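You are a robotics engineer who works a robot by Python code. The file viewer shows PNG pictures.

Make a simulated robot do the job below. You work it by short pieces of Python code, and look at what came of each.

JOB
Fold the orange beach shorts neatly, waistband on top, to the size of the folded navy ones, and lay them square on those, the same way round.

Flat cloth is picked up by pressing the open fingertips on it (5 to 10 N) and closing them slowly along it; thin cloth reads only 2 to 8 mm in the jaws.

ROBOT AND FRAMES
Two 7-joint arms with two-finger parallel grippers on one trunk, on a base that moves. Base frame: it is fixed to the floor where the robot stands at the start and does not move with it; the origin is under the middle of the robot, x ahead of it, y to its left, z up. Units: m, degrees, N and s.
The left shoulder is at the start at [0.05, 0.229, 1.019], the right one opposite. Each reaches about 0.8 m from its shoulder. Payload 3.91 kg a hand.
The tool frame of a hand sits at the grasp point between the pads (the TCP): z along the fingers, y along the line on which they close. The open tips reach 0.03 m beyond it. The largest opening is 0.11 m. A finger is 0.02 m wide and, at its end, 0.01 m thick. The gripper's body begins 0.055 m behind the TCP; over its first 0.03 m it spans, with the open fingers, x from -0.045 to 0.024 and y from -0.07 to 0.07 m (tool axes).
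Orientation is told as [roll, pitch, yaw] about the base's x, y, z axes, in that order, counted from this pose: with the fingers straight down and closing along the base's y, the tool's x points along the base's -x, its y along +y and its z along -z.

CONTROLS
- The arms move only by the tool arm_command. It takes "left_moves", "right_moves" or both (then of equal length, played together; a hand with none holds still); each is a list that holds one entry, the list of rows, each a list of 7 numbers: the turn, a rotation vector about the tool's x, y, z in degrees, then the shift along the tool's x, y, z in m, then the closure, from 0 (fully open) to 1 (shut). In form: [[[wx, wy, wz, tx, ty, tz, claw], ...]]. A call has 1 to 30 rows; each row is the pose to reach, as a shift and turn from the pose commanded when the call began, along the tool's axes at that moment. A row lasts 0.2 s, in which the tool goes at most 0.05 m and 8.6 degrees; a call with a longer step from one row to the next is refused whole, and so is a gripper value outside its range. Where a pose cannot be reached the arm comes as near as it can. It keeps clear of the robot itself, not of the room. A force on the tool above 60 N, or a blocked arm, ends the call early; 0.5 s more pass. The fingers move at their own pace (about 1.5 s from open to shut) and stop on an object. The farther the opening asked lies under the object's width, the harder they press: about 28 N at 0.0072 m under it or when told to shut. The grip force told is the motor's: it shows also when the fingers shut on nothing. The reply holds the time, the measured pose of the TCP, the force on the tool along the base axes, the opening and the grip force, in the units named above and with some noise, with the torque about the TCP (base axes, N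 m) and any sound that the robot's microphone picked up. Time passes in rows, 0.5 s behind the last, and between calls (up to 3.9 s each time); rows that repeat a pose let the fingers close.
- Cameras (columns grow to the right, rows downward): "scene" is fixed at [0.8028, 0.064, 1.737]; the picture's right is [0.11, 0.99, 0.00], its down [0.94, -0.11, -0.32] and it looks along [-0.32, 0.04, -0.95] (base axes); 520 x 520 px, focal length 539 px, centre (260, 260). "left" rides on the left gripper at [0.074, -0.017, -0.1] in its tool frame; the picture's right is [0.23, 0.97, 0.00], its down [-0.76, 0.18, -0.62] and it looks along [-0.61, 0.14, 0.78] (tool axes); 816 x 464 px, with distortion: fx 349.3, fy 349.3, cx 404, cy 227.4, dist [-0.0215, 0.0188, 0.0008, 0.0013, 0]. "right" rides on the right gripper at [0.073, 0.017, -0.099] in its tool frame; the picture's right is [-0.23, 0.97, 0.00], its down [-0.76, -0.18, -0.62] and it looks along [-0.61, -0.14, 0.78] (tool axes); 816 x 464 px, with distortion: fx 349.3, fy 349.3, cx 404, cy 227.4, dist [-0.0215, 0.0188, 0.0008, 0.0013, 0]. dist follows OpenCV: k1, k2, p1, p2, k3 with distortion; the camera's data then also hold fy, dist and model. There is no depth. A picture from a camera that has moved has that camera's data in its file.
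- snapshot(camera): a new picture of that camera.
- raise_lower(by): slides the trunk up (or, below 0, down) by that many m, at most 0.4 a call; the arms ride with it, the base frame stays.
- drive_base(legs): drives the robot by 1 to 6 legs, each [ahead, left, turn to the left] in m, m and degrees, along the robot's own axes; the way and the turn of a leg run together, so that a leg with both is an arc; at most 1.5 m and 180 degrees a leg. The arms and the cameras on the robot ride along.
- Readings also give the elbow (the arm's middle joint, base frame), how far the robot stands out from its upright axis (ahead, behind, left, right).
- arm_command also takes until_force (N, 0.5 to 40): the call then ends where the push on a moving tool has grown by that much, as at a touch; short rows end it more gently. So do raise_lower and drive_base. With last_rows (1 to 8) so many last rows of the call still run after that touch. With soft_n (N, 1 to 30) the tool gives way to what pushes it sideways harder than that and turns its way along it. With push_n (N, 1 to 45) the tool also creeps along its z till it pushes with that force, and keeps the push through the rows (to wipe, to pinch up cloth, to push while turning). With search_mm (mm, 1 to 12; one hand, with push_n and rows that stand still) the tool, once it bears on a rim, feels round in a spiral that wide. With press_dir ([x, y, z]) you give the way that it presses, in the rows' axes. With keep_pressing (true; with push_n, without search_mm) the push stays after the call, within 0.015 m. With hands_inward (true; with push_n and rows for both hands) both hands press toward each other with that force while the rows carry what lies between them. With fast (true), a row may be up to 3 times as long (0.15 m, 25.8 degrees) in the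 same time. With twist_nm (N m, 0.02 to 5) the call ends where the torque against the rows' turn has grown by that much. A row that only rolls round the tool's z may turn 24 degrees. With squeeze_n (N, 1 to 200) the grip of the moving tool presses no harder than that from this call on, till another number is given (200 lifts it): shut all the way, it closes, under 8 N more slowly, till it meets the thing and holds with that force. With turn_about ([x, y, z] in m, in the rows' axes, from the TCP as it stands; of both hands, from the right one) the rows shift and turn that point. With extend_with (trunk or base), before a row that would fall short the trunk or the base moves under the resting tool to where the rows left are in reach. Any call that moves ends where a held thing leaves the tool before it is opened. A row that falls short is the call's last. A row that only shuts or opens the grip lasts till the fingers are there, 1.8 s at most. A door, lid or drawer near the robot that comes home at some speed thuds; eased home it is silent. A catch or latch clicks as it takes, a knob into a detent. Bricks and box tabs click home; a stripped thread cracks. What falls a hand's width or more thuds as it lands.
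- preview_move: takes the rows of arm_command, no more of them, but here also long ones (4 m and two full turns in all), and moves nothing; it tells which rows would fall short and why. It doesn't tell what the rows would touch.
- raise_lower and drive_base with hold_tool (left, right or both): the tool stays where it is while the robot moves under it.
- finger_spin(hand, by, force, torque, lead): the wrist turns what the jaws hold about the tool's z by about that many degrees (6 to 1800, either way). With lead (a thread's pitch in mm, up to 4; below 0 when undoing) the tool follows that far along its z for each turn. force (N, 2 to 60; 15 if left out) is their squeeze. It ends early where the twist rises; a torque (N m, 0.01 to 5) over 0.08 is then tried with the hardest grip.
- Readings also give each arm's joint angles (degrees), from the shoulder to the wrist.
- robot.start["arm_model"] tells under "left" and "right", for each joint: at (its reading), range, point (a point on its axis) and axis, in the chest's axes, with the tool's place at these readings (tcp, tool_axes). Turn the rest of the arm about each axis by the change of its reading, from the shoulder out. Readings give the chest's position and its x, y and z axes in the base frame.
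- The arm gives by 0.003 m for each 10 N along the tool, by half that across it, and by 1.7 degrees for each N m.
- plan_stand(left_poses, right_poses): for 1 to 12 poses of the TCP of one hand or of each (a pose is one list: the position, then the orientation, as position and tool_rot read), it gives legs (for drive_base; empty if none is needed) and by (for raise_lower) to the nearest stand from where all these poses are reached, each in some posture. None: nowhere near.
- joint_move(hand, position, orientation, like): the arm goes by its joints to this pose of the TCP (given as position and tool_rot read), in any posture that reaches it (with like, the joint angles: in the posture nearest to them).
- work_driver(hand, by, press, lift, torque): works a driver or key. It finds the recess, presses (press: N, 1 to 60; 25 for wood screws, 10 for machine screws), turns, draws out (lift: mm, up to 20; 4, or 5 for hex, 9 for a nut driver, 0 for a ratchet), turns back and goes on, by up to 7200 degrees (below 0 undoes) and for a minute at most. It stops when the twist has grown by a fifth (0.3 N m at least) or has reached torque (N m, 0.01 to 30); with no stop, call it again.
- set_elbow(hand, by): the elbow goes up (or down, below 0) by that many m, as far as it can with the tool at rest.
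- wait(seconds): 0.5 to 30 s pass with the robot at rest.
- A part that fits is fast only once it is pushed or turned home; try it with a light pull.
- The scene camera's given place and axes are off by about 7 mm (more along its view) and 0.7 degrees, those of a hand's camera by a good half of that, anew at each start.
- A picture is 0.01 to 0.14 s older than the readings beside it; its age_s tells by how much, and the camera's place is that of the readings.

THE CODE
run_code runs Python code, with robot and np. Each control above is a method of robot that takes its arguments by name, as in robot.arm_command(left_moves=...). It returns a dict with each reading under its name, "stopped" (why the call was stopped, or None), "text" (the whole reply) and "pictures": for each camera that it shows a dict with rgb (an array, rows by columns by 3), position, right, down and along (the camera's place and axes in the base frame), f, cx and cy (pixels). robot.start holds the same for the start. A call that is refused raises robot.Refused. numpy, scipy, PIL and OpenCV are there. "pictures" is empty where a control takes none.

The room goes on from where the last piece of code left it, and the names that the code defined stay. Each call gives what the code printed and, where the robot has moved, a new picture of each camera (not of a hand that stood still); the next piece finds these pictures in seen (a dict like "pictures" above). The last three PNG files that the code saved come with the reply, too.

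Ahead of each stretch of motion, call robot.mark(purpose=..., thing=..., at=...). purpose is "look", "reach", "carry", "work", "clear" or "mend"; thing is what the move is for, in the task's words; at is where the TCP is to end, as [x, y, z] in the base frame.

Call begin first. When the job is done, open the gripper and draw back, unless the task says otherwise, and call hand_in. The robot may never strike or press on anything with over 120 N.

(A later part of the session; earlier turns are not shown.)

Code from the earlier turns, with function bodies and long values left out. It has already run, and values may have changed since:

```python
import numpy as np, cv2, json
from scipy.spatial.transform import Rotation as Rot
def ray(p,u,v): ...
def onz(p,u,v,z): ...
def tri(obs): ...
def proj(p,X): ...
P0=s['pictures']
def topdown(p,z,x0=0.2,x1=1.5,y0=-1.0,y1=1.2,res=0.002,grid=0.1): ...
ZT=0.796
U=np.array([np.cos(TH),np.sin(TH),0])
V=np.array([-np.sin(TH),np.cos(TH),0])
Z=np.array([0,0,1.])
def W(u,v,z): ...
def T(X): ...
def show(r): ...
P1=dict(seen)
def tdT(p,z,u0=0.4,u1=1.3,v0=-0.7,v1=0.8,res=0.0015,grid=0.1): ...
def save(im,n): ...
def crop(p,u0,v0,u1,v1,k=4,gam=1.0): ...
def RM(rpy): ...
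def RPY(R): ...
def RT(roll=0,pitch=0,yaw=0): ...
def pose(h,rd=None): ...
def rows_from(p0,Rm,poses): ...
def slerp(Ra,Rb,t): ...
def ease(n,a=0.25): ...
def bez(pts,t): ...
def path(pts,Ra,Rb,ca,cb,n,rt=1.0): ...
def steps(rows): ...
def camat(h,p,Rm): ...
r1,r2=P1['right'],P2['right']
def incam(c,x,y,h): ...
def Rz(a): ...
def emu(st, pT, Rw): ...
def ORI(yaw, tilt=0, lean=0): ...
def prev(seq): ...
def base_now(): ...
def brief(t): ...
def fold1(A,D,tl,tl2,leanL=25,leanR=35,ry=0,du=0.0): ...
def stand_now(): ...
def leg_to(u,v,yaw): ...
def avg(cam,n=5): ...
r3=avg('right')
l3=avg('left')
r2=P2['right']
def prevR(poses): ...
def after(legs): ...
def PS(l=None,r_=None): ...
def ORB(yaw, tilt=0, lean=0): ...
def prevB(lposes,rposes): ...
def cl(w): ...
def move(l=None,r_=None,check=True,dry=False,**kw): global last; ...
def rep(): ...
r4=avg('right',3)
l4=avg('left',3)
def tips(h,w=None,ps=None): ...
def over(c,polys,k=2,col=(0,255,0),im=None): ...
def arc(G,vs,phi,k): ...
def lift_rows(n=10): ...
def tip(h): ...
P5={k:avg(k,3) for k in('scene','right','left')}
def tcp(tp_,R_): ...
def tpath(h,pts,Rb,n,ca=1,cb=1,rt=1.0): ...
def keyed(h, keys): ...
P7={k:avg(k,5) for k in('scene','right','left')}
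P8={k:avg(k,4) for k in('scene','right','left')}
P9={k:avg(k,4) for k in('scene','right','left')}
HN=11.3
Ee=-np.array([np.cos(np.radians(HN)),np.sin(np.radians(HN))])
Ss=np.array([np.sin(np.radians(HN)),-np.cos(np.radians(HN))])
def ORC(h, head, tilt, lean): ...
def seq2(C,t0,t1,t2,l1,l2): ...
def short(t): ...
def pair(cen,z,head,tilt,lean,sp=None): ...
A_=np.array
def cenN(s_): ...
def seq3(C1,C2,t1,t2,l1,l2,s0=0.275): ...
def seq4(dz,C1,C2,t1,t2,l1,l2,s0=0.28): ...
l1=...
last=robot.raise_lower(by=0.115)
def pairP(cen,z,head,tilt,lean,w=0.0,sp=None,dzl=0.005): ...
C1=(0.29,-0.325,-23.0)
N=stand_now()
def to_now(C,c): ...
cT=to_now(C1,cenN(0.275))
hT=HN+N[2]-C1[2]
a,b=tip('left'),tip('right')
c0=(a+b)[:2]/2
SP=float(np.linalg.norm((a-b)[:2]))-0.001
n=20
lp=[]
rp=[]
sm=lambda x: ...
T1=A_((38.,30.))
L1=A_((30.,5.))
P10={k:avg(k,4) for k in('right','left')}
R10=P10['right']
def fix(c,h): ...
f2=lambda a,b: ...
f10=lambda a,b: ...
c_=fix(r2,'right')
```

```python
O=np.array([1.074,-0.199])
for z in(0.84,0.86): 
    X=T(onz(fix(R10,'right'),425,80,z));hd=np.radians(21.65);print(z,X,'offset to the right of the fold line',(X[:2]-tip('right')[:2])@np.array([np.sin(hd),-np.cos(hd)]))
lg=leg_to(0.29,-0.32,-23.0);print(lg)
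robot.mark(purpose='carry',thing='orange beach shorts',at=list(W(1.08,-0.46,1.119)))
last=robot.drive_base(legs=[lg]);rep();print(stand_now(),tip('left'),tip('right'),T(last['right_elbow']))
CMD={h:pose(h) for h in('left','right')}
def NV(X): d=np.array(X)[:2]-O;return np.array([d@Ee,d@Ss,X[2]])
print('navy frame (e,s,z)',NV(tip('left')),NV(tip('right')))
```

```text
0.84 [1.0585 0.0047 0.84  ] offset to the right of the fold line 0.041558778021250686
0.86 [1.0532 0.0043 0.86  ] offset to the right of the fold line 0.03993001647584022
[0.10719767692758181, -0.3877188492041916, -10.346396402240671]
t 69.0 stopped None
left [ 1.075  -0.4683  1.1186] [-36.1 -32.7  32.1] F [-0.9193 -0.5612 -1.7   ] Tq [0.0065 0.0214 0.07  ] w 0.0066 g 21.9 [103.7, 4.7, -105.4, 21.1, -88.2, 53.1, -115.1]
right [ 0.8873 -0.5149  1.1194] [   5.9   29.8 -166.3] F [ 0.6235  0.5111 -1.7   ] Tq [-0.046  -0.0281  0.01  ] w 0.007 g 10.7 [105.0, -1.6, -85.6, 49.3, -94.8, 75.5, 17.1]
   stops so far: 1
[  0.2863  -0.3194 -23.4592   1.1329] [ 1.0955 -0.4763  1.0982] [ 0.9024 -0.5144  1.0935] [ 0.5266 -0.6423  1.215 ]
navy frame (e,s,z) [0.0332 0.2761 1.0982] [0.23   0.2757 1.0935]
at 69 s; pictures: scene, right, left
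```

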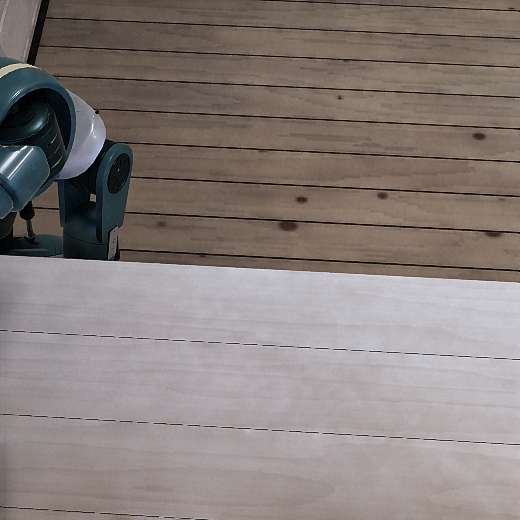

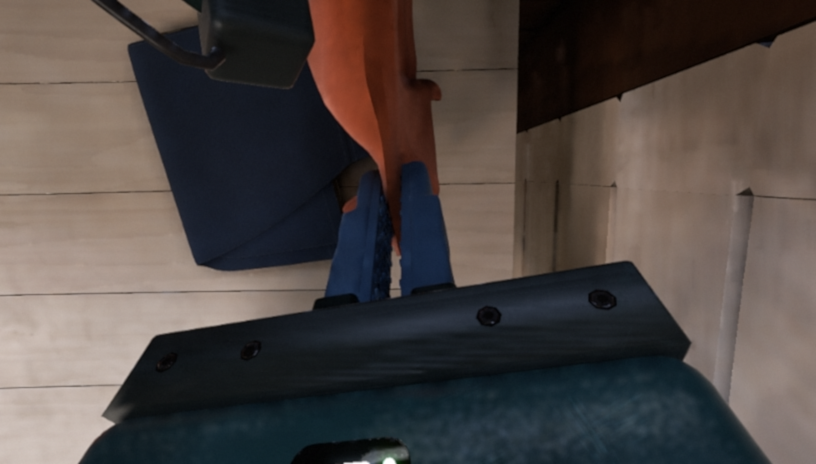

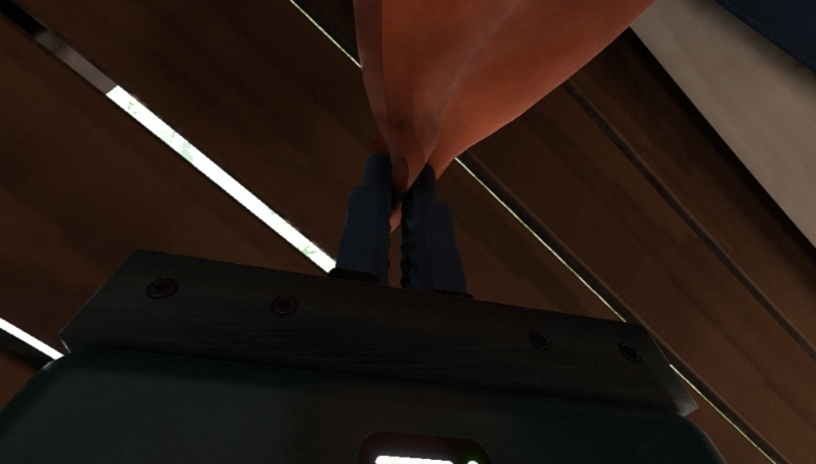

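```python
R11=fix(avg('right',4),'right')
save(crop(R11,100,0,500,300,3,0.6),'a.png')
for nm,(a,b) in dict(ff=(127,45),fn=(197,264),).items(): print(nm,NV(T(onz(R11,a,b,0.814))))
X,e=tri([(R11,127,45),(fix(R10,'right'),*f10(186,155))]);print(NV(T(X)),e)
X,e=tri([(R11,197,264),(fix(r2,'right'),*f2(738,92))]);print(NV(T(X)),e)
for nm,(a,b),zs in(('waist',(417,75),(0.84,0.86)),('hook',(440,99),(0.84,0.86)),('hem',(343,209),(0.9,0.92)),('bulge',(325,105),(0.92,0.98,1.03)),('waistfar',(410,0),(0.85,0.9))):
    print(nm,[NV(T(onz(R11,a,b,z))) for z in zs])
```

```text
ff [ 0.0075 -0.0168  0.814 ]
fn [ 0.2803 -0.0113  0.814 ]
[ 0.0067 -0.0153  0.8159] [0.0017, 0.0017]
[ 0.2783 -0.0035  0.8258] [0.0007, 0.0007]
waist [array([0.1212, 0.3103, 0.84  ]), array([0.1265, 0.309 , 0.86  ])]
hook [array([0.1515, 0.3301, 0.84  ]), array([0.1553, 0.3278, 0.86  ])]
hem [array([0.2456, 0.2097, 0.9   ]), array([0.2446, 0.214 , 0.92  ])]
bulge [array([0.1501, 0.2194, 0.92  ]), array([0.1647, 0.2315, 0.98  ]), array([0.177 , 0.2416, 1.03  ])]
waistfar [array([0.0489, 0.3174, 0.85  ]), array([0.0719, 0.3132, 0.9   ])]
at 70 s; pictures: a.png
```

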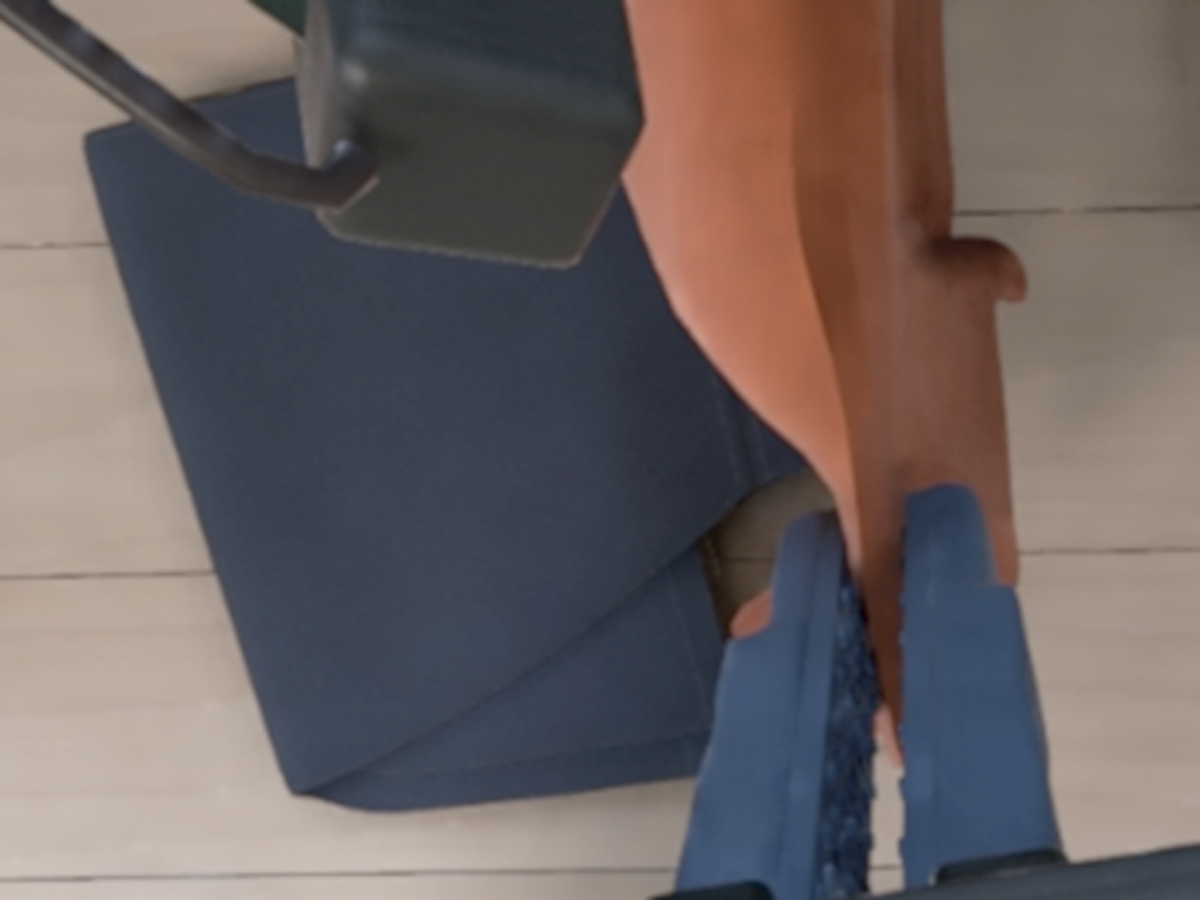

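```python
from scipy.optimize import least_squares
R11raw=dict(R11);R11raw['position']=R11['position']-0.0033*R11['right']+0.0037*R11['down']
views=dict(r0=P0['right'],r1=r1,r2=r2,r3=r3,r10=R10,r11=R11raw,r4=r4,r9=P9['right'],r5=P5['right'])
obs=dict(ff=dict(r2=(540.9,225.1),r10=(586.1,108.4),r11=(127.8,45)),fn=dict(r2=(434.1,42.6),r3=(449.6,222.2),r11=(197,264)),
 h1=dict(r2=(273.9,126.6),r3=(369.8,288.7),r10=(714.6,344.4),r1=(181.6,279.6)),h2=dict(r2=(278.4,147.1),r10=(728.4,331.9),r3=(376.5,298)),
 wn=dict(r2=(300.9,228.6),r10=(802,255.9)),wsn=dict(r2=(322.1,213.4),r10=(767.1,258.9),r11=(350.3,163)),wsf=dict(r2=(407.1,288.4),r10=(789.6,95.6)),
 hrr=dict(r0=(387.3,244),r1=(331,91)),hll=dict(r0=(802,223.5),r4=(515,33)))
pl={0:dict(r4=[(495,104),(770,127)],r1=[(300,131),(10,205)],r5=[(10,151),(130,124),(455,51)]),
    1:dict(r2=[(120,150),(380,3)],r10=[(10,257),(300,303)],r11=[(10,295),(300,291)],r9=[(402,128),(438,285)]),
    2:dict(r2=[(495,108),(685,29),(290,194)],r10=[(460,230),(565,247),(745,279),(10,156)],r11=[(10,195),(160,191),(450,184)],r9=[(612,14),(584,260)]),
    3:dict(r10=[(445,117),(575,137),(10,43)],r11=[(10,84),(125,82),(430,70),(510,68)])}
names=list(obs);vn=list(views)
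def adj(c,m,dv=None):
    d=dict(c);B=np.stack([c['right'],c['down'],c['along']],1);B2=B@Rot.from_rotvec(m[3:6]).as_matrix()
    d['position']=np.array(c['position'])+B@m[:3]+(0 if dv is None else dv);d['right'],d['down'],d['along']=B2.T;return d
ctool=camat('right',np.zeros(3),np.eye(3))
ftips=[((1,0.0248),(452,154.5)),((1,-0.0248),(337.5,179)),((-1,-0.0248),(351,212.5)),((1,0.055),(524,139)),((1,-0.055),(276,193)),((-1,-0.055),(293,222)),((-1,0.055),(524.5,177))]
def resid(x):
    m=x[:6];hw=x[6];zt=x[7];sl=x[8];us=x[9:13];dv=x[13:13+3*len(vn)].reshape(-1,3);Xs=x[13+3*len(vn):].reshape(-1,3)
    cs={k:adj(views[k],m,dv[i]) for i,k in enumerate(vn)};r_=[m[:3]/0.003,m[3:]/0.006,dv.ravel()/0.002,[(hw-0.0095)/0.001,(zt-0.797)/0.003]]
    for i,nm in enumerate(names):
        for k,uv in obs[nm].items(): r_.append((proj(cs[k],Xs[i])[0]-uv)/1.2)
    for j,d in pl.items():
        for k,pts in d.items():
            for a,b in pts: X=T(onz(cs[k],a,b,zt));r_.append([(X[0]-us[j]-sl*X[1])/0.002])
    ct=adj(ctool,m)
    for (sx,y),uv in ftips: r_.append((proj(ct,[sx*hw,y,0.03])[0]-uv)/2.0)
    return np.concatenate([np.ravel(q) for q in r_])
x0=np.r_[np.zeros(6),0.0095,0.797,0,0.617,0.758,0.897,1.034,np.zeros(3*len(vn)),np.concatenate([tri([(views[k],*uv) for k,uv in obs[nm].items()])[0] for nm in names])]
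sol=least_squares(resid,x0,loss='soft_l1');x=sol.x;MR=x[:6]
print('mount',x[:3],np.degrees(x[3:6]),x[6:13],'rms',np.sqrt(np.mean(sol.fun**2)))
print(dict(zip(vn,[T(q) for q in x[13:13+3*len(vn)].reshape(-1,3)])))
for nm,X in zip(names,x[13+3*len(vn):].reshape(-1,3)): print(nm,T(X),NV(T(X)))
```

```text
mount [ 0.0029 -0.0027 -0.0076] [0.152  0.1668 0.1397] [ 0.0092  0.7969 -0.0114  0.6115  0.753   0.8919  1.031 ] rms 0.6417505451181299
{'r0': array([-0.0016, -0.0007,  0.0003]), 'r1': array([ 0.0001, -0.0001,  0.0021]), 'r2': array([-0.001 ,  0.0029,  0.0001]), 'r3': array([-0.0004,  0.0032, -0.0026]), 'r10': array([-0.0032, -0.0015,  0.0008]), 'r11': array([ 0.0017, -0.0006, -0.0009]), 'r4': array([ 0.0009, -0.001 , -0.0002]), 'r9': array([0.0013, 0.    , 0.0001]), 'r5': array([0.0003, 0.    , 0.    ])}
ff [ 1.0652 -0.1901  0.8236] [ 0.0069 -0.0105  0.8236]
fn [ 0.7994 -0.244   0.8183] [ 0.2781 -0.0097  0.8183]
h1 [ 0.8073 -0.4312  0.8111] [0.3071 0.1754 0.8111]
h2 [ 0.828  -0.4398  0.8154] [0.2884 0.1879 0.8154]
wn [ 0.9396 -0.4875  0.8196] [0.1883 0.2566 0.8196]
wsn [ 0.9275 -0.4477  0.8216] [0.1924 0.2151 0.8216]
wsf [ 1.1158 -0.4091  0.8225] [0.0002 0.2142 0.8225]
hrr [ 0.5758 -0.0709  0.7946] [ 0.4634 -0.2233  0.7946]
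hll [0.5658 0.5607 0.8054] [ 0.3495 -0.8445  0.8054]
at 70 s; pictures: none, as the robot has not moved
```

```python
N=stand_now();Cn=(*N[:3],0)
def cenE(s_,de=0): return O+(0.030+de+SP/2)*Ee+s_*Ss
for ride in(0.11,):
  C2=(*(N[:2]-ride*Ss),N[2],0)
  for tA,lA,tB,lB in(((33,24),(32,20),(28,24),(38,30)),((33,24),(32,20),(28,28),(38,22)),((35,26),(32,15),(30,28),(35,15))):
    seq=[(Cn,*pair(cenE(0.275,0.012),1.05,HN,tA,lA)),(Cn,*pair(cenE(0.255,0.012),0.98,HN,tA,lA)),(C2,*pair(cenE(0.255-ride,0.012),0.98,HN,tA,lA)),(C2,*pair(cenE(0.08,0.006),0.91,HN,tB,(A_(lA)+lB)/2)),(C2,*pair(cenE(0.01),0.84,HN,tB,lB)),(C2,*pair(cenE(-0.04),0.845,HN,tB,A_(lB)*0.5))]
    print(tA,lA,tB,lB,short(prev(seq)))
```

```text
(33, 24) (32, 20) (28, 24) (38, 30) right hand row 5, 6 (row 5: joint 2 at its end ; short by 0.062 m and 3.0 
(33, 24) (32, 20) (28, 28) (38, 22) right hand row 5, 6 (row 5: joint 2 at its end ; short by 0.014 m and 0.0 
(35, 26) (32, 15) (30, 28) (35, 15) right hand row 6 (row 6: joint 2 at its end ; short by 0.026 m and 5.0
at 70 s; pictures: scene
```

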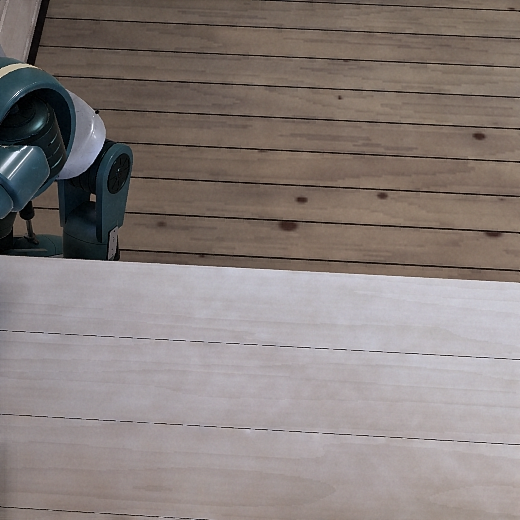

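```python
from scipy.interpolate import PchipInterpolator as PC
HN=11.7;O=np.array([1.067,-0.190]);Ee=-np.array([np.cos(np.radians(HN)),np.sin(np.radians(HN))]);Ss=np.array([np.sin(np.radians(HN)),-np.cos(np.radians(HN))])
fixR=lambda c:adj(c,MR)
nl,nr=NV(tip('left')),NV(tip('right'));print(nl,nr)
def lay(keys,n,w=None):
    # keys: t, s, z, e of left tip, tiltL, tiltR, leanL, leanR
    K=np.array(keys,float);f=PC(K[:,0],K[:,1:]);lp=[];rp=[]
    for i in range(1,n+1):
        s_,z_,e_,tl,tr_,ll,lr=f(i/n)
        x_,y_=pairP(O+(e_+SP/2)*Ee+s_*Ss,z_,HN,(tl,tr_),(ll,lr),0 if w is None else w[i-1]);lp.append(x_);rp.append(y_)
    return lp,rp
s0=(nl[1]+nr[1])/2
keys=[(0,s0,nr[2],nl[0],38,30,30,5),(0.12,s0,1.08,0.03,37,29,30,8),(0.3,s0-0.002,1.04,0.036,34,26,32,15),(0.43,0.277,1.013,0.038,33,24,32,18),(0.54,0.265,0.995,0.038,32,24,32,18),(0.66,0.24,0.984,0.037,31,24,32,17),(0.79,0.205,0.978,0.035,30,24,32,15),(0.91,0.173,0.967,0.033,29,25,32,12),(1,0.16,0.96,0.032,28,25,32,11)]
lp,rp=lay(keys,17)
robot.mark(purpose='carry',thing='orange beach shorts onto the navy ones',at=list(lp[-1][0]))
move(lp,rp);print(NV(tip('left')),NV(tip('right')),T(last['right_elbow']))
```

```text
[0.0301 0.2861 1.0982] [0.2269 0.2843 1.0935]
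[(np.float64(0.0175), np.float64(1.48)), (np.float64(0.0167), np.float64(2.75))] every row is in reach
t 74.3 stopped None
left [ 1.0518 -0.3418  0.9872] [-35.4 -23.3  27.4] F [-0.0471 -0.9208 -1.5   ] Tq [0.0181 0.0132 0.05  ] w 0.0066 g 22.5 [98.5, 37.8, -107.5, 62.5, -90.9, 42.3, -107.6]
right [ 0.8617 -0.3903  0.9867] [  12.4   24.5 -163.3] F [-0.3125  0.0486 -0.4   ] Tq [-0.0394 -0.0067  0.01  ] w 0.007 g 11.0 [96.3, -15.8, -95.5, 52.9, -104.3, 73.3, 34.8]
   left joints allow a turn about the tool's z of: [60.0, -280.0]
   right joints allow a turn about the tool's z of: [140.0, -200.0]
   stops so far: 1
[0.0316 0.1597 0.9647] [0.229  0.1598 0.96  ] [ 0.5499 -0.5703  1.163 ]
at 74 s; pictures: scene, right, left
```

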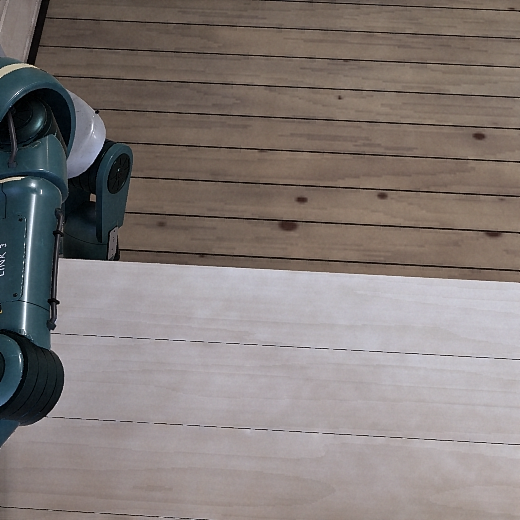

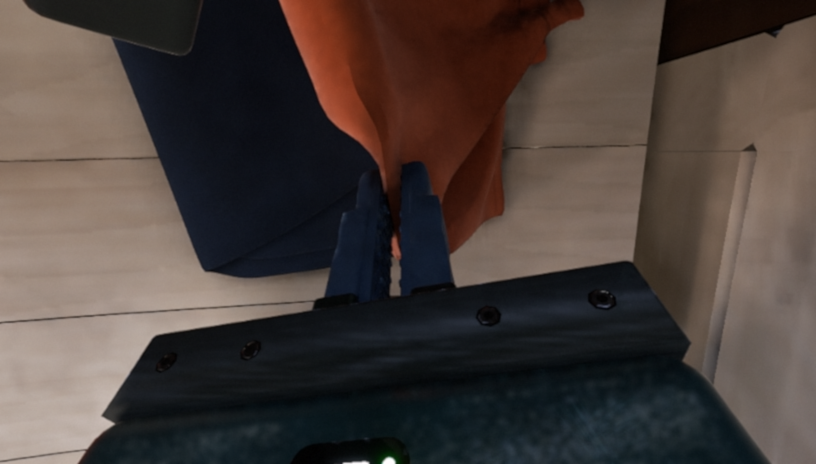

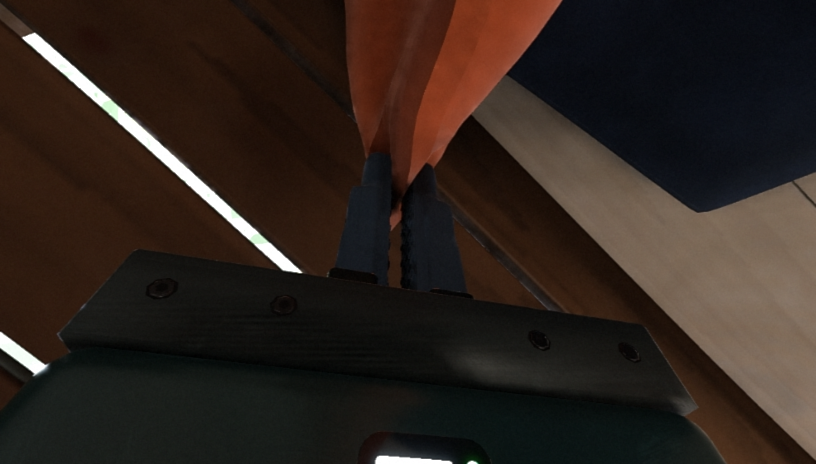

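```python
R12=fixR(avg('right',4));L12=avg('left',3)
save(crop(R12,260,0,620,290,3,0.7),'a.png')
for nm,(a,b),z in(('navy fn',(205,269),0.818),('navy edge',(114,42),0.822),('hem outer',(503,213),0.815),('hem mid',(503,110),0.825),('waist lower',(545,60),0.815),('waist hook',(584,12),0.84)):
    print(nm,NV(T(onz(R12,a,b,z))))
print('left cam ff',NV(T(onz(fix(L12,'left'),699,211,0.822))),NV(T(onz(fix(L12,'left'),699,211,0.828))),'spine',NV(T(onz(fix(L12,'left'),508,75,0.822))))
N=stand_now();Cn=(*N[:3],0);print(N)
for C2 in((0.29,-0.17,-21,0),(0.29,-0.20,-20,0),(0.292,-0.15,-22,0)):
  for tB,lB in(((26,22),(40,40)),((26,22),(45,45))):
    seq=[(C2,*pair(cenE(0.16),0.96,HN,(28,25),(32,11))),(C2,*pair(cenE(0.08),0.90,HN,tB,(A_((32,11))+lB)/2)),(C2,*pair(cenE(0.01),0.845,HN,tB,lB)),(C2,*pair(cenE(-0.05),0.85,HN,tB,A_(lB)*0.6))]
    print(C2,tB,lB,short(prev(seq)))
```

```text
navy fn [ 0.277  -0.0062  0.818 ]
navy edge [ 0.0964 -0.0103  0.822 ]
hem outer [0.2893 0.2579 0.815 ]
hem mid [0.2016 0.2677 0.825 ]
waist lower [0.1686 0.3135 0.815 ]
waist hook [0.1445 0.3346 0.84  ]
left cam ff [-0.0014  0.0095  0.822 ] [0.003  0.0128 0.828 ] spine [-0.0045  0.163   0.822 ]
[  0.2862  -0.3195 -23.4592   1.1329]
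(0.29, -0.17, -21, 0) (26, 22) (40, 40) right hand row 4 (row 4: joint 2 at its end ; short by 0.026 m and 7.0 
(0.29, -0.17, -21, 0) (26, 22) (45, 45) right hand row 3, 4 (row 3: joint 2 at its end ; short by 0.009 m and 2.0 
(0.29, -0.2, -20, 0) (26, 22) (40, 40) right hand row 3, 4 (row 3: joint 2 at its end ; short by 0.02 m and 3.0 
(0.29, -0.2, -20, 0) (26, 22) (45, 45) right hand row 3, 4 (row 3: joint 2 at its end ; short by 0.031 m and 5.0 
(0.292, -0.15, -22, 0) (26, 22) (40, 40) every row is in reach
(0.292, -0.15, -22, 0) (26, 22) (45, 45) every row is in reach
at 75 s; pictures: scene, a.png
```

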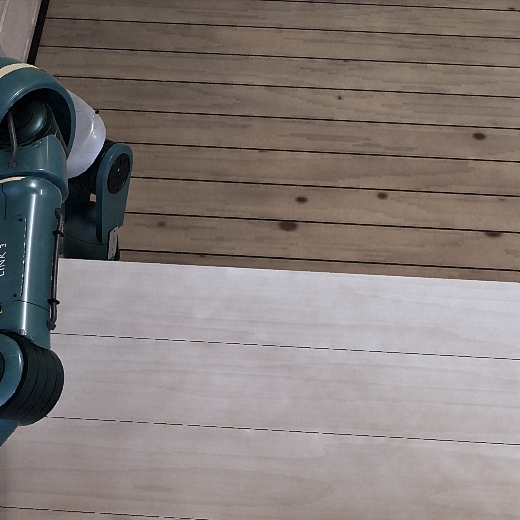

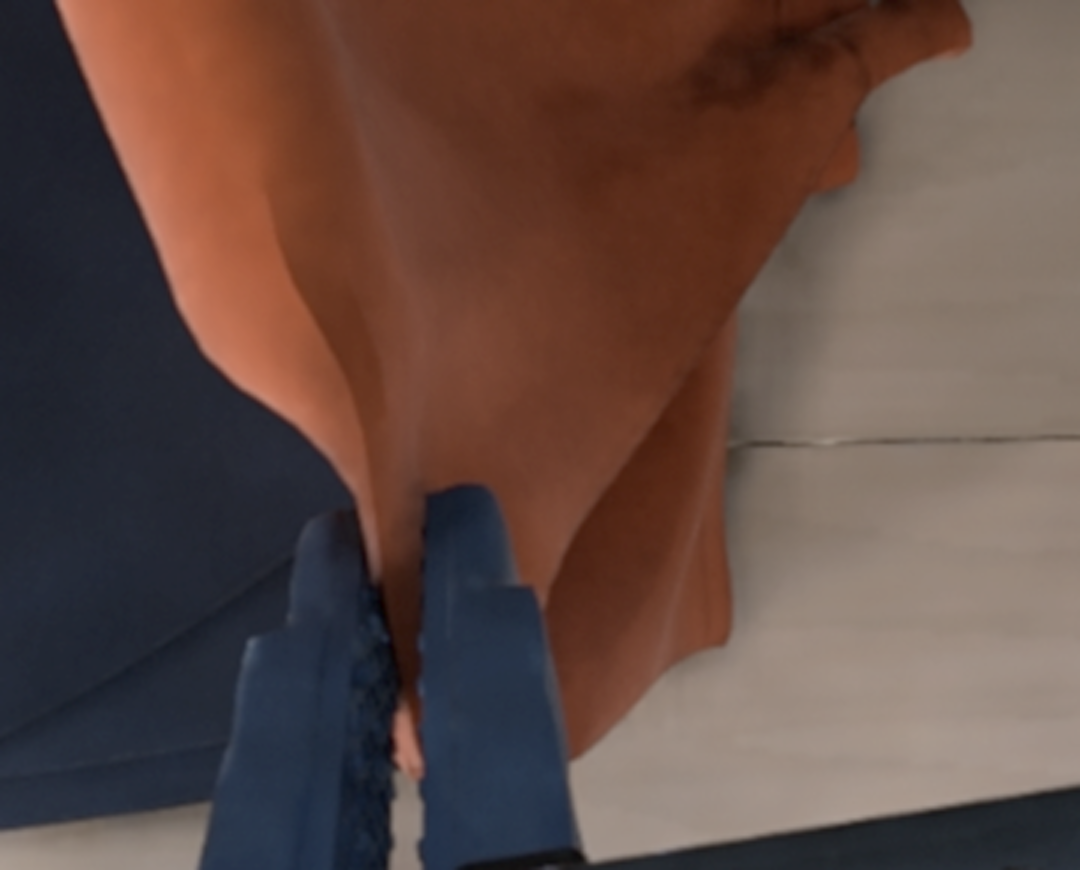

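```python
ctl=camat('left',np.zeros(3),np.eye(3))
ftl=[((1,0.055),(523,184)),((-1,0.055),(507,216)),((1,-0.055),(267.5,131)),((-1,-0.055),(268,167.5)),((1,-0.0252),(341.5,144.5)),((1,0.0252),(460,170)),((-1,0.0252),(447,205.5))]
vl=dict(l0=P0['left'],l1=l1,l3=l3,l4=l4,l7=P7['left'],l8=P8['left'],l9=P9['left'])
pll={0:dict(l9=[(695,141),(585,305)]),1:dict(l1=[(568,92),(733,130)],l9=[(511,143),(459,294)]),2:dict(l1=[(483,198),(645,228)],l3=[(432,85),(696,24)],l9=[(327,125),(327,270)]),
     3:dict(l3=[(410,206),(650,162)],l4=[(480,108),(810,182)],l7=[(160,2),(398,92),(604,171),(810,246)],l8=[(120,4),(262,37),(626,125),(810,169)],l9=[(129,108),(178,250)])}
us_=x[9:13];sl_=x[8];vln=list(vl)
def resL(y):
    m=y[:6];dv=y[6:].reshape(-1,3);r_=[m[:3]/0.003,m[3:]/0.006,dv.ravel()/0.003]
    for j,d in pll.items():
        for k,pts in d.items():
            c_=adj(vl[k],m,dv[vln.index(k)])
            for a,b in pts: X=T(onz(c_,a,b,0.797));r_.append([(X[0]-us_[j]-sl_*X[1])/0.004])
    ct=adj(ctl,m)
    for (sx,y_),uv in ftl: r_.append((proj(ct,[sx*0.0092,y_,0.03])[0]-uv)/2.0)
    return np.concatenate([np.ravel(q) for q in r_])
so=least_squares(resL,np.zeros(6+3*len(vln)),loss='soft_l1');ML=so.x[:6];print(ML[:3],np.degrees(ML[3:]),np.sqrt(np.mean(so.fun**2)))
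fixL=lambda c:adj(c,ML)
print('left cam ff',NV(T(onz(fixL(L12),699,211,0.823))),NV(T(onz(fixL(L12),699,211,0.828))))
lg=leg_to(0.291,-0.145,-22.5);print(lg)
robot.mark(purpose='carry',thing='orange beach shorts onto the navy ones',at=list(CMD['left'][0]))
last=robot.drive_base(legs=[lg],hold_tool='both');rep();print(stand_now(),NV(tip('left')),NV(tip('right')))
CMD={h:pose(h) for h in('left','right')}
```

```text
Traceback (most recent call last):
  File "code60", line 17, in <module>
    so=least_squares(resL,np.zeros(6+3*len(vln)),loss='soft_l1');ML=so.x[:6];print(ML[:3],np.degrees(ML[3:]),np.sqrt(np.mean(so.fun**2)))
  File "code60", line 12, in resL
    c_=adj(vl[k],m,dv[vln.index(k)])
  File "code56", line 15, in adj
    d=dict(c);B=np.stack([c['right'],c['down'],c['along']],1);B2=B@Rot.from_rotvec(m[3:6]).as_matrix()
TypeError: cannot convert dictionary update sequence element #0 to a sequence
at 75 s; pictures: none, as the robot has not moved
```

```python
vl['l1']=P1['left']
so=least_squares(resL,np.zeros(6+3*len(vln)),loss='soft_l1');ML=so.x[:6];print(ML[:3],np.degrees(ML[3:]),np.sqrt(np.mean(so.fun**2)))
fixL=lambda c:adj(c,ML)
print('left cam ff',NV(T(onz(fixL(L12),699,211,0.823))),NV(T(onz(fixL(L12),699,211,0.828))))
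lg=leg_to(0.291,-0.145,-22.5);print(lg)
robot.mark(purpose='carry',thing='orange beach shorts onto the navy ones',at=list(CMD['left'][0]))
last=robot.drive_base(legs=[lg],hold_tool='both');rep();print(stand_now(),NV(tip('left')),NV(tip('right')))
CMD={h:pose(h) for h in('left','right')}
```

```text
[ 0.0013  0.0029 -0.0022] [0.5364 0.1201 0.0061] 0.5019576837490967
left cam ff [0.0012 0.0095 0.823 ] [0.0048 0.0122 0.828 ]
[-0.06372330129899252, 0.1625712614462989, 0.9591767495090835]
t 78.8 stopped None
left [ 1.0503 -0.3443  0.987 ] [-35.3 -23.3  27.4] F [-0.311  -0.5597 -1.2   ] Tq [0.0065 0.0214 0.04  ] w 0.0066 g 22.1 [89.9, -7.1, -97.4, 4.1, -82.8, 47.9, -126.4]
right [ 0.8612 -0.393   0.9867] [  12.1   24.6 -163.4] F [-0.5931  0.5082 -0.5   ] Tq [-0.0787 -0.0742 -0.01  ] w 0.007 g 10.8 [95.8, 10.9, -95.3, 68.5, -103.6, 69.5, 24.9]
   stops so far: 1
[  0.2909  -0.1468 -22.5548   1.1335] [0.0336 0.1617 0.9645] [0.23   0.1623 0.96  ]
at 79 s; pictures: scene
```

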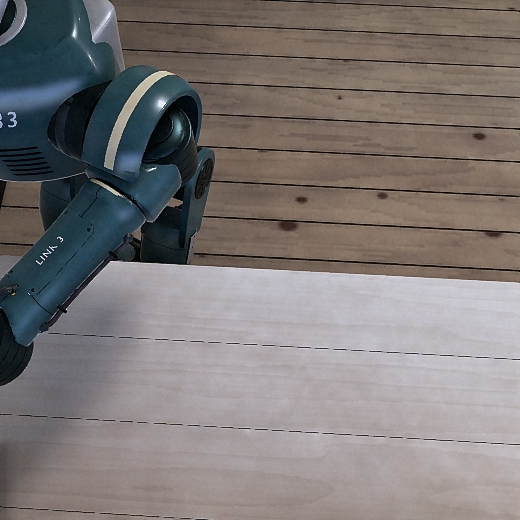

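```python
def lay2(keys,n):
    # t, sL, sR, z, eL, tiltL, tiltR, leanL, leanR, opening
    K=np.array(keys,float);f=PC(K[:,0],K[:,1:]);lp=[];rp=[]
    for i in range(1,n+1):
        sl,sr,z_,e_,tl,tr_,ll,lr,w=f(i/n)
        x_,_=pairP(O+(e_+SP/2)*Ee+sl*Ss,z_,HN,(tl,tr_),(ll,lr),max(w,0));_,y_=pairP(O+(e_+SP/2)*Ee+sr*Ss,z_,HN,(tl,tr_),(ll,lr),max(w,0));lp.append(x_);rp.append(y_)
    return lp,rp
keys=[(0,0.1617,0.1623,0.96,0.033,28,25,32,11,0),(0.12,0.152,0.152,0.949,0.032,28,25,33,13,0),(0.42,0.11,0.107,0.902,0.030,27,23,37,25,0),(0.72,0.062,0.056,0.862,0.028,26,22,40,37,0),(0.9,0.037,0.030,0.848,0.027,25,22,42,41,0),(1,0.030,0.022,0.845,0.027,25,22,42,42,0)]
lp,rp=lay2(keys,13)
robot.mark(purpose='carry',thing='orange beach shorts onto the navy ones',at=list(lp[-1][0]))
move(lp,rp);print(NV(tip('left')),NV(tip('right')))
```

```text
[(np.float64(0.018), np.float64(1.18)), (np.float64(0.0196), np.float64(3.54))] every row is in reach
t 82.0 stopped None
left [ 1.031  -0.2102  0.8719] [-45.2 -18.6  29.1] F [ 0.7113 -1.8067  2.4   ] Tq [-0.1133 -0.0496  0.02  ] w 0.0067 g 22.0 [84.1, 34.1, -106.8, 61.5, -97.1, 22.6, -99.5]
right [ 0.8368 -0.2409  0.8657] [  44.3   16.1 -153.2] F [ 0.4626 -0.936   0.8   ] Tq [-0.0115  0.0082  0.    ] w 0.007 g 11.8 [83.7, -23.4, -113.1, 52.3, -127.7, 83.6, 43.7]
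   left joints allow a turn about the tool's z of: [70.0, -280.0]
   right joints allow a turn about the tool's z of: [140.0, -210.0]
   stops so far: 1
[0.0266 0.0308 0.8519] [0.2245 0.0219 0.8451]
at 82 s; pictures: scene, right, left
```

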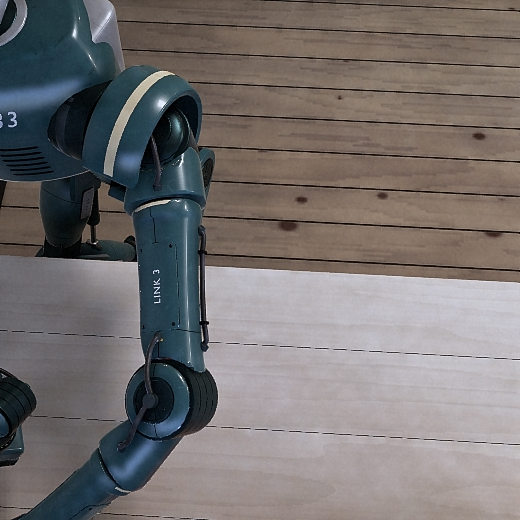

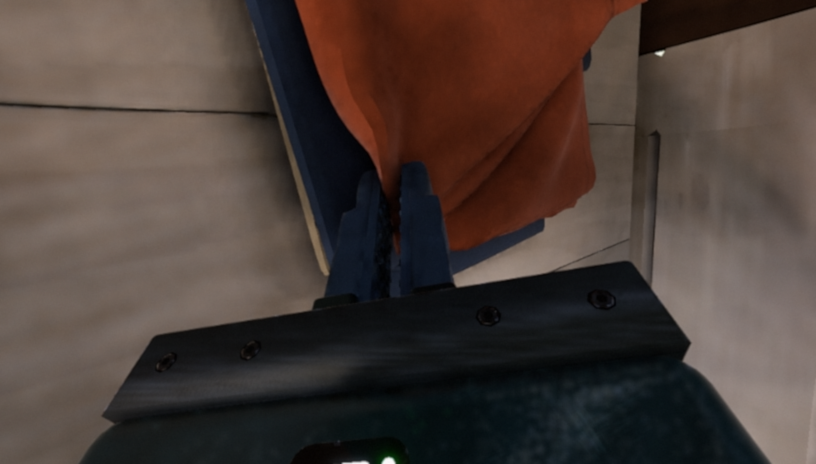

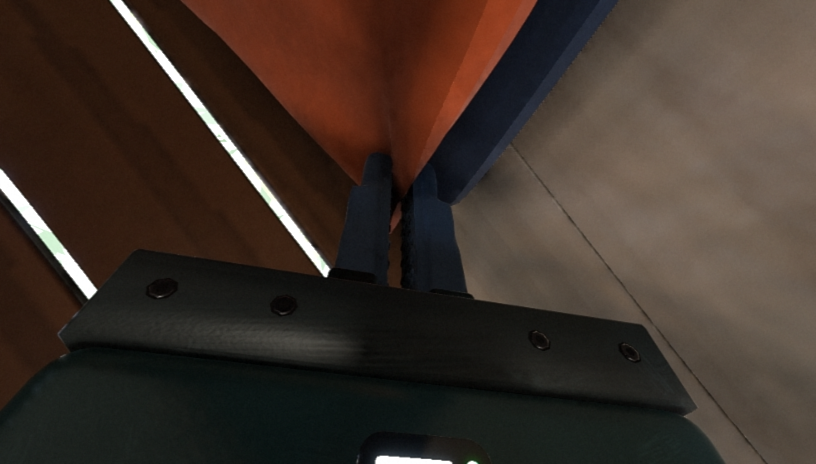

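```python
R13=fixR(avg('right',5));L13=fixL(avg('left',5))
def box3(z): return [W(*(O+e_*Ee+s_*Ss),z) for e_,s_ in((0,0),(0.272,0),(0.302,0.187),(0.205,0.2),(0.183,0.267),(0,0.267))]
def dense(q,k=12): return [a+(b-a)*t for a,b in zip(q,q[1:]+q[:1]) for t in np.arange(k)/k]
def ov(c,x0,y0,x1,y1,k,gam,polys):
    im=crop(c,x0,y0,x1,y1,k,gam)
    for q,col in polys:
        q=np.array(dense(q));dep=(q-c['position'])@c['along'];rr=np.hypot((q-c['position'])@c['right'],(q-c['position'])@c['down'])/dep
        for uv,ok in zip(proj(c,q),(dep>0.02)&(rr<1.5)):
            if ok: cv2.circle(im,(int((uv[0]-x0+0.5)*k),int((uv[1]-y0+0.5)*k)),2,col,-1)
    return im
save(ov(R13,220,0,680,300,3,0.55,[(box3(0.822),(0,255,0))]),'a.png');save(ov(L13,160,0,660,260,3,0.55,[(box3(0.822),(0,255,0))]),'b.png')
print(NV(T(R13['position'])),NV(T(L13['position'])))
```

```text
[ 0.2017 -0.0639  0.9736] [ 0.1511 -0.0196  0.9269]
at 82 s; pictures: a.png, b.png
```

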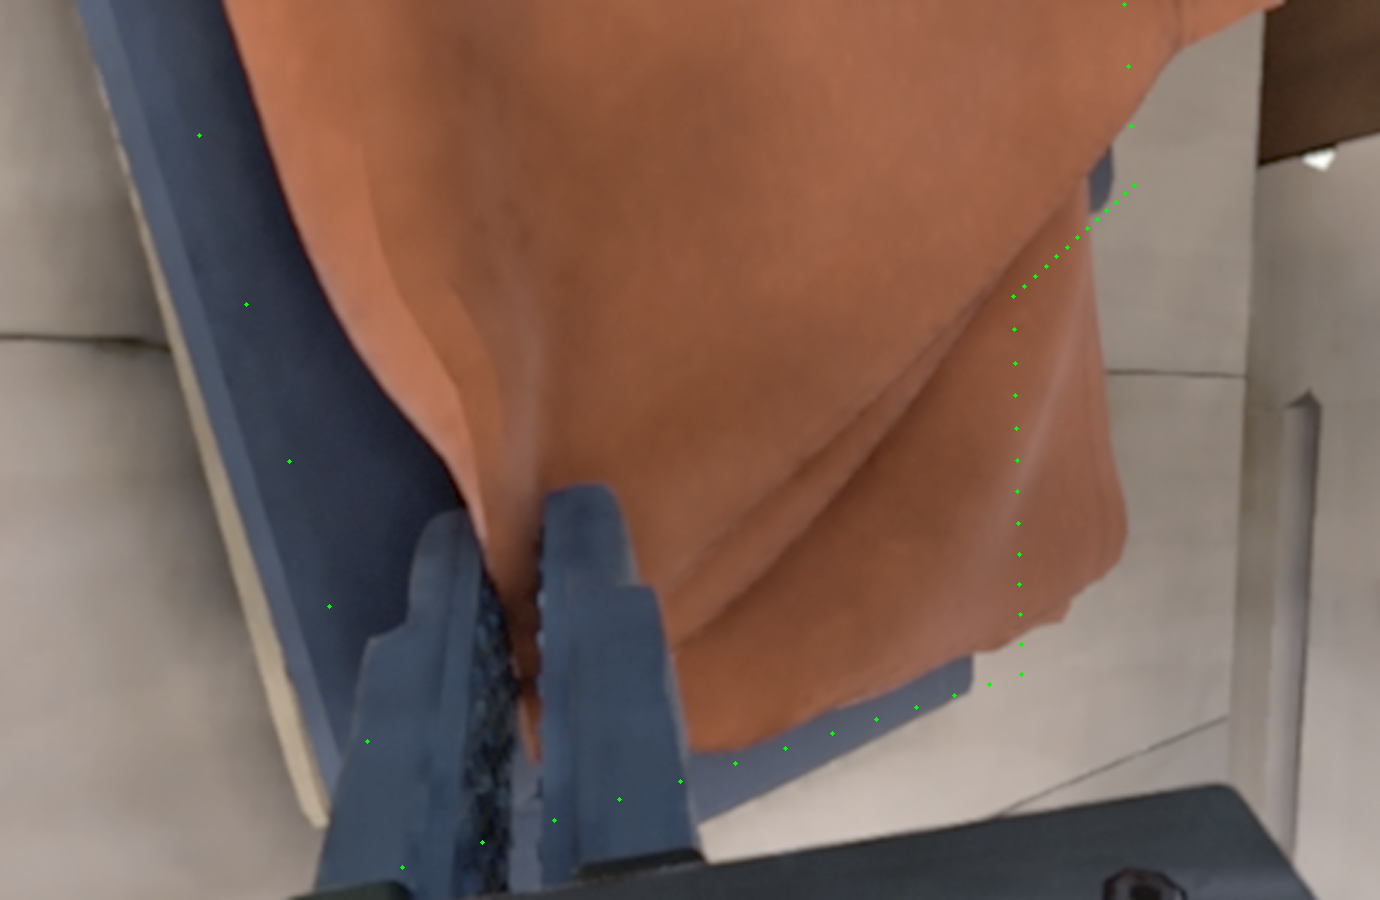

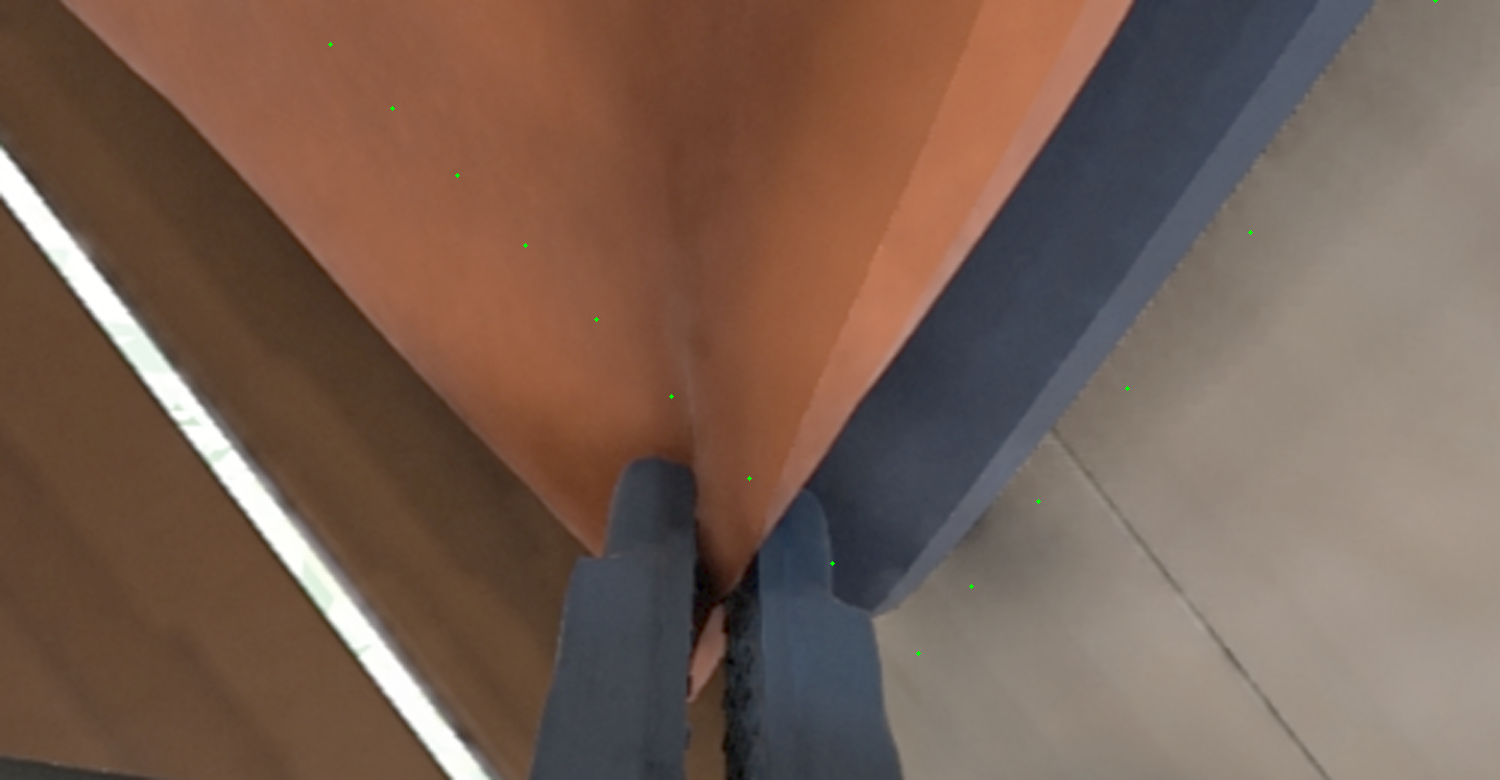

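```python
g=lambda c,x0,y0,a,b,z:NV(T(onz(c,x0+a/3-0.33,y0+b/3-0.33,z)))
for z in(0.835,0.845,0.855):
    print('orange R',z,[g(R13,220,0,a,b,z)[:2] for a,b in((222,0),(300,230),(385,390))],'L',[g(L13,160,0,a,b,z)[:2] for a,b in((1135,0),(980,240),(850,420))])
for z in(0.82,0.826):
    print('navy R',z,[g(R13,220,0,a,b,z)[:2] for a,b in((105,0),(215,360),(330,720))],'L',[g(L13,160,0,a,b,z)[:2] for a,b in((1320,0),(1100,310),(875,605))])
print('hem',[g(R13,220,0,a,b,0.83) for a,b in((1125,540),(1095,250),(1065,615))],'navy hem',g(R13,220,0,970,690,0.812),'navy wn',g(R13,220,0,1112,200,0.82))
print('waist seam',[g(R13,220,0,1180,45,z) for z in(0.85,0.86,0.87)])
print('outer edge at fold',g(R13,220,0,700,752,0.83),'navy',g(R13,220,0,705,818,0.812))
```

```text
orange R 0.835 [array([0.1468, 0.0024]), array([0.1748, 0.005 ]), array([0.1973, 0.0117])] L [array([0.1065, 0.0172]), array([0.0796, 0.0197]), array([0.0452, 0.0246])]
orange R 0.845 [array([ 0.1507, -0.0023]), array([ 0.1767, -0.    ]), array([0.1976, 0.0062])] L [array([0.1113, 0.0132]), array([0.0874, 0.0155]), array([0.0567, 0.0198])]
orange R 0.855 [array([ 0.1547, -0.0071]), array([ 0.1786, -0.005 ]), array([0.1979, 0.0008])] L [array([0.1162, 0.0092]), array([0.0952, 0.0112]), array([0.0682, 0.015 ])]
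navy R 0.82 [array([ 0.1412, -0.0068]), array([ 0.188, -0.006]), array([ 0.2444, -0.0042])] L [array([0.108 , 0.0081]), array([0.0717, 0.0086]), array([-0.0023,  0.0119])]
navy R 0.826 [array([ 0.1435, -0.009 ]), array([ 0.1885, -0.0082]), array([ 0.2427, -0.0065])] L [array([0.1104, 0.0066]), array([0.0762, 0.007 ]), array([0.0063, 0.0101])]
hem [array([0.2766, 0.2317, 0.83  ]), array([0.1983, 0.2264, 0.83  ]), array([0.288, 0.197, 0.83 ])] navy hem [0.3045 0.1781 0.812 ] navy wn [0.1858 0.2579 0.82  ]
waist seam [array([0.1574, 0.2318, 0.85  ]), array([0.161 , 0.2079, 0.86  ]), array([0.1646, 0.184 , 0.87  ])]
outer edge at fold [0.2744 0.0621 0.83  ] navy [0.2984 0.0758 0.812 ]
at 82 s; pictures: none, as the robot has not moved
```

```python
def NP(h,e_,s_,z_,tilt,lean,w,head=None):
    R_=ORC(h,HN if head is None else head,tilt,lean);return (W(*(O+e_*Ee+s_*Ss),z_)-0.03*R_[:,2],R_,cl(w))
def spl(h,keys,n):
    K=np.array(keys,float);f=PC(K[:,0],K[:,1:]);return [NP(h,*f(i*K[-1,0]/n)) for i in range(1,n+1)]
kl=[(0,0.027,0.030,0.850,25,42,0),(1,0.027,0.026,0.853,25,41,0),(2,0.027,0.024,0.853,25,40,0),(3,0.027,0.026,0.856,25,40,0.016),(4,0.027,0.029,0.859,25,40,0.026),(5,0.027,0.029,0.861,25,40,0.032),(7,0.034,0.008,0.877,25,39,0.036),(9,0.046,-0.02,0.90,24,38,0.045),(13,0.09,-0.08,0.95,17,36,0.08),(18,0.13,-0.12,0.98,10,35,0.11)]
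kr=[(0,0.2245,0.022,0.845,22,42,0),(1,0.2245,0.018,0.846,22.5,40.5,0),(2,0.2245,0.016,0.846,23,39,0),(3,0.2245,0.018,0.848,23,39,0.016),(4,0.2245,0.021,0.851,23,39,0.026),(5,0.2245,0.021,0.853,23,38.5,0.032),(7,0.231,0.003,0.869,24,33,0.036),(9,0.240,-0.008,0.90,26,25,0.045),(13,0.235,0.04,1.01,31,10,0.08),(18,0.215,0.12,1.10,35,0,0.11)]
lp=spl('left',kl,18);rp=spl('right',kr,18)
for i in(0,1): lp[i]=(*lp[i][:2],1);rp[i]=(*rp[i][:2],1)
c_=fixR(camat('right',*rp[-1][:2]));print(proj(c_,box3(0.84)).round())
robot.mark(purpose='clear',thing='orange beach shorts',at=list(rp[-1][0]))
move(lp,rp);print(NV(tip('left')),NV(tip('right')))
```

```text
[[299.  40.]
 [342. 260.]
 [499. 258.]
 [496. 174.]
 [553. 143.]
 [525. -21.]]
[(np.float64(0.0243), np.float64(2.14)), (np.float64(0.0352), np.float64(4.3))] every row is in reach
t 86.1 stopped None
left [ 0.9067 -0.0827  1.0049] [-35.5  -8.3  17.3] F [ 0.2139 -0.0652 -0.3   ] Tq [-0.0197 -0.0033 -0.01  ] w 0.11 g 0.0 [102.3, 66.4, -101.2, 98.3, -79.8, 53.4, -113.2]
right [ 0.8642 -0.3549  1.125 ] [   0.2   34.9 -168.2] F [-0.4778  0.4263  0.    ] Tq [-0.0607 -0.061  -0.05  ] w 0.11 g 0.0 [99.7, 10.6, -76.8, 67.6, -100.9, 75.5, 23.9]
   left joints allow a turn about the tool's z of: [60.0, -290.0]
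   right joints allow a turn about the tool's z of: [150.0, -190.0]
   stops so far: 1
[ 0.13   -0.1206  0.9807] [0.2149 0.1204 1.1004]
at 86 s; pictures: scene, right, left
```

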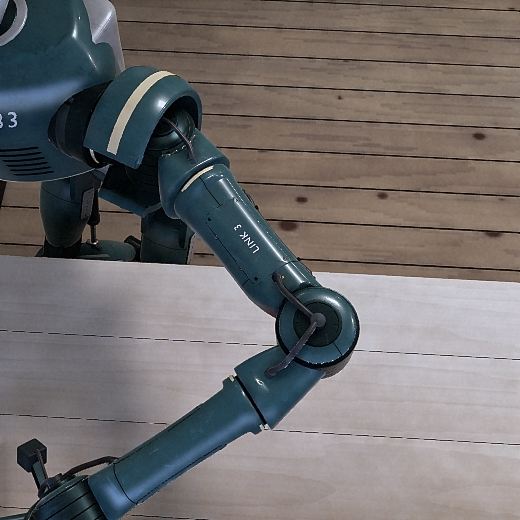

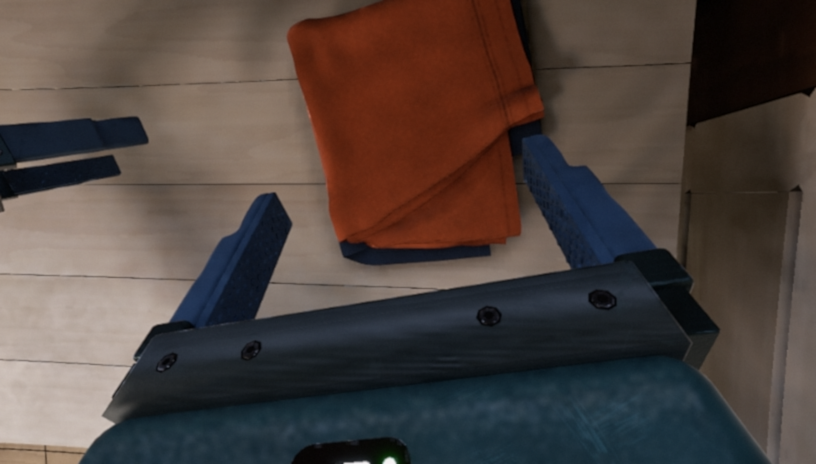

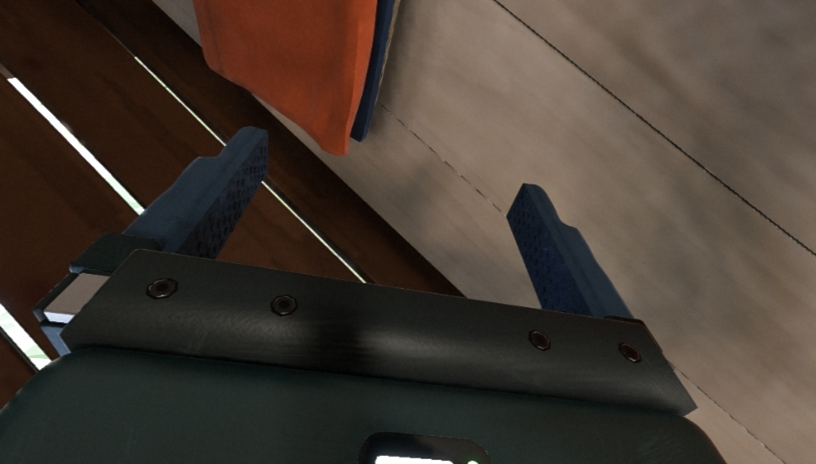

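```python
R14=fixR(avg('right',6));L14=fixL(avg('left',5))
save(ov(R14,270,0,570,280,4,0.6,[(box3(0.822),(0,255,0))]),'a.png');save(crop(L14,170,0,420,170,5,0.6),'b.png')
def tdN(p,z,res=0.0005):
    es=np.arange(-0.08,0.36,res);ss=np.arange(-0.06,0.34,res);A,B=np.meshgrid(es,ss,indexing='ij')
    uv_=O+A.ravel()[:,None]*Ee+B.ravel()[:,None]*Ss;P=uv_[:,:1]*U+uv_[:,1:]*V+z*Z
    uv=proj(p,P);im=cv2.remap(p['rgb'],uv[:,0].reshape(A.shape).astype('f4'),uv[:,1].reshape(A.shape).astype('f4'),cv2.INTER_CUBIC)
    im=(255*(im/255.)**0.65).astype('u1')
    pts=np.array([((s_+0.06)/res,(e_+0.08)/res) for e_,s_ in((0,0),(0.272,0),(0.302,0.187),(0.205,0.2),(0.183,0.267),(0,0.267))]).astype('i4');cv2.polylines(im,[pts],True,(0,255,0),1)
    return im
save(tdN(R14,0.84),'c.png');print(NV(T(R14['position'])))
```

```text
[0.227  0.1426 1.2551]
at 86 s; pictures: a.png, b.png, c.png
```

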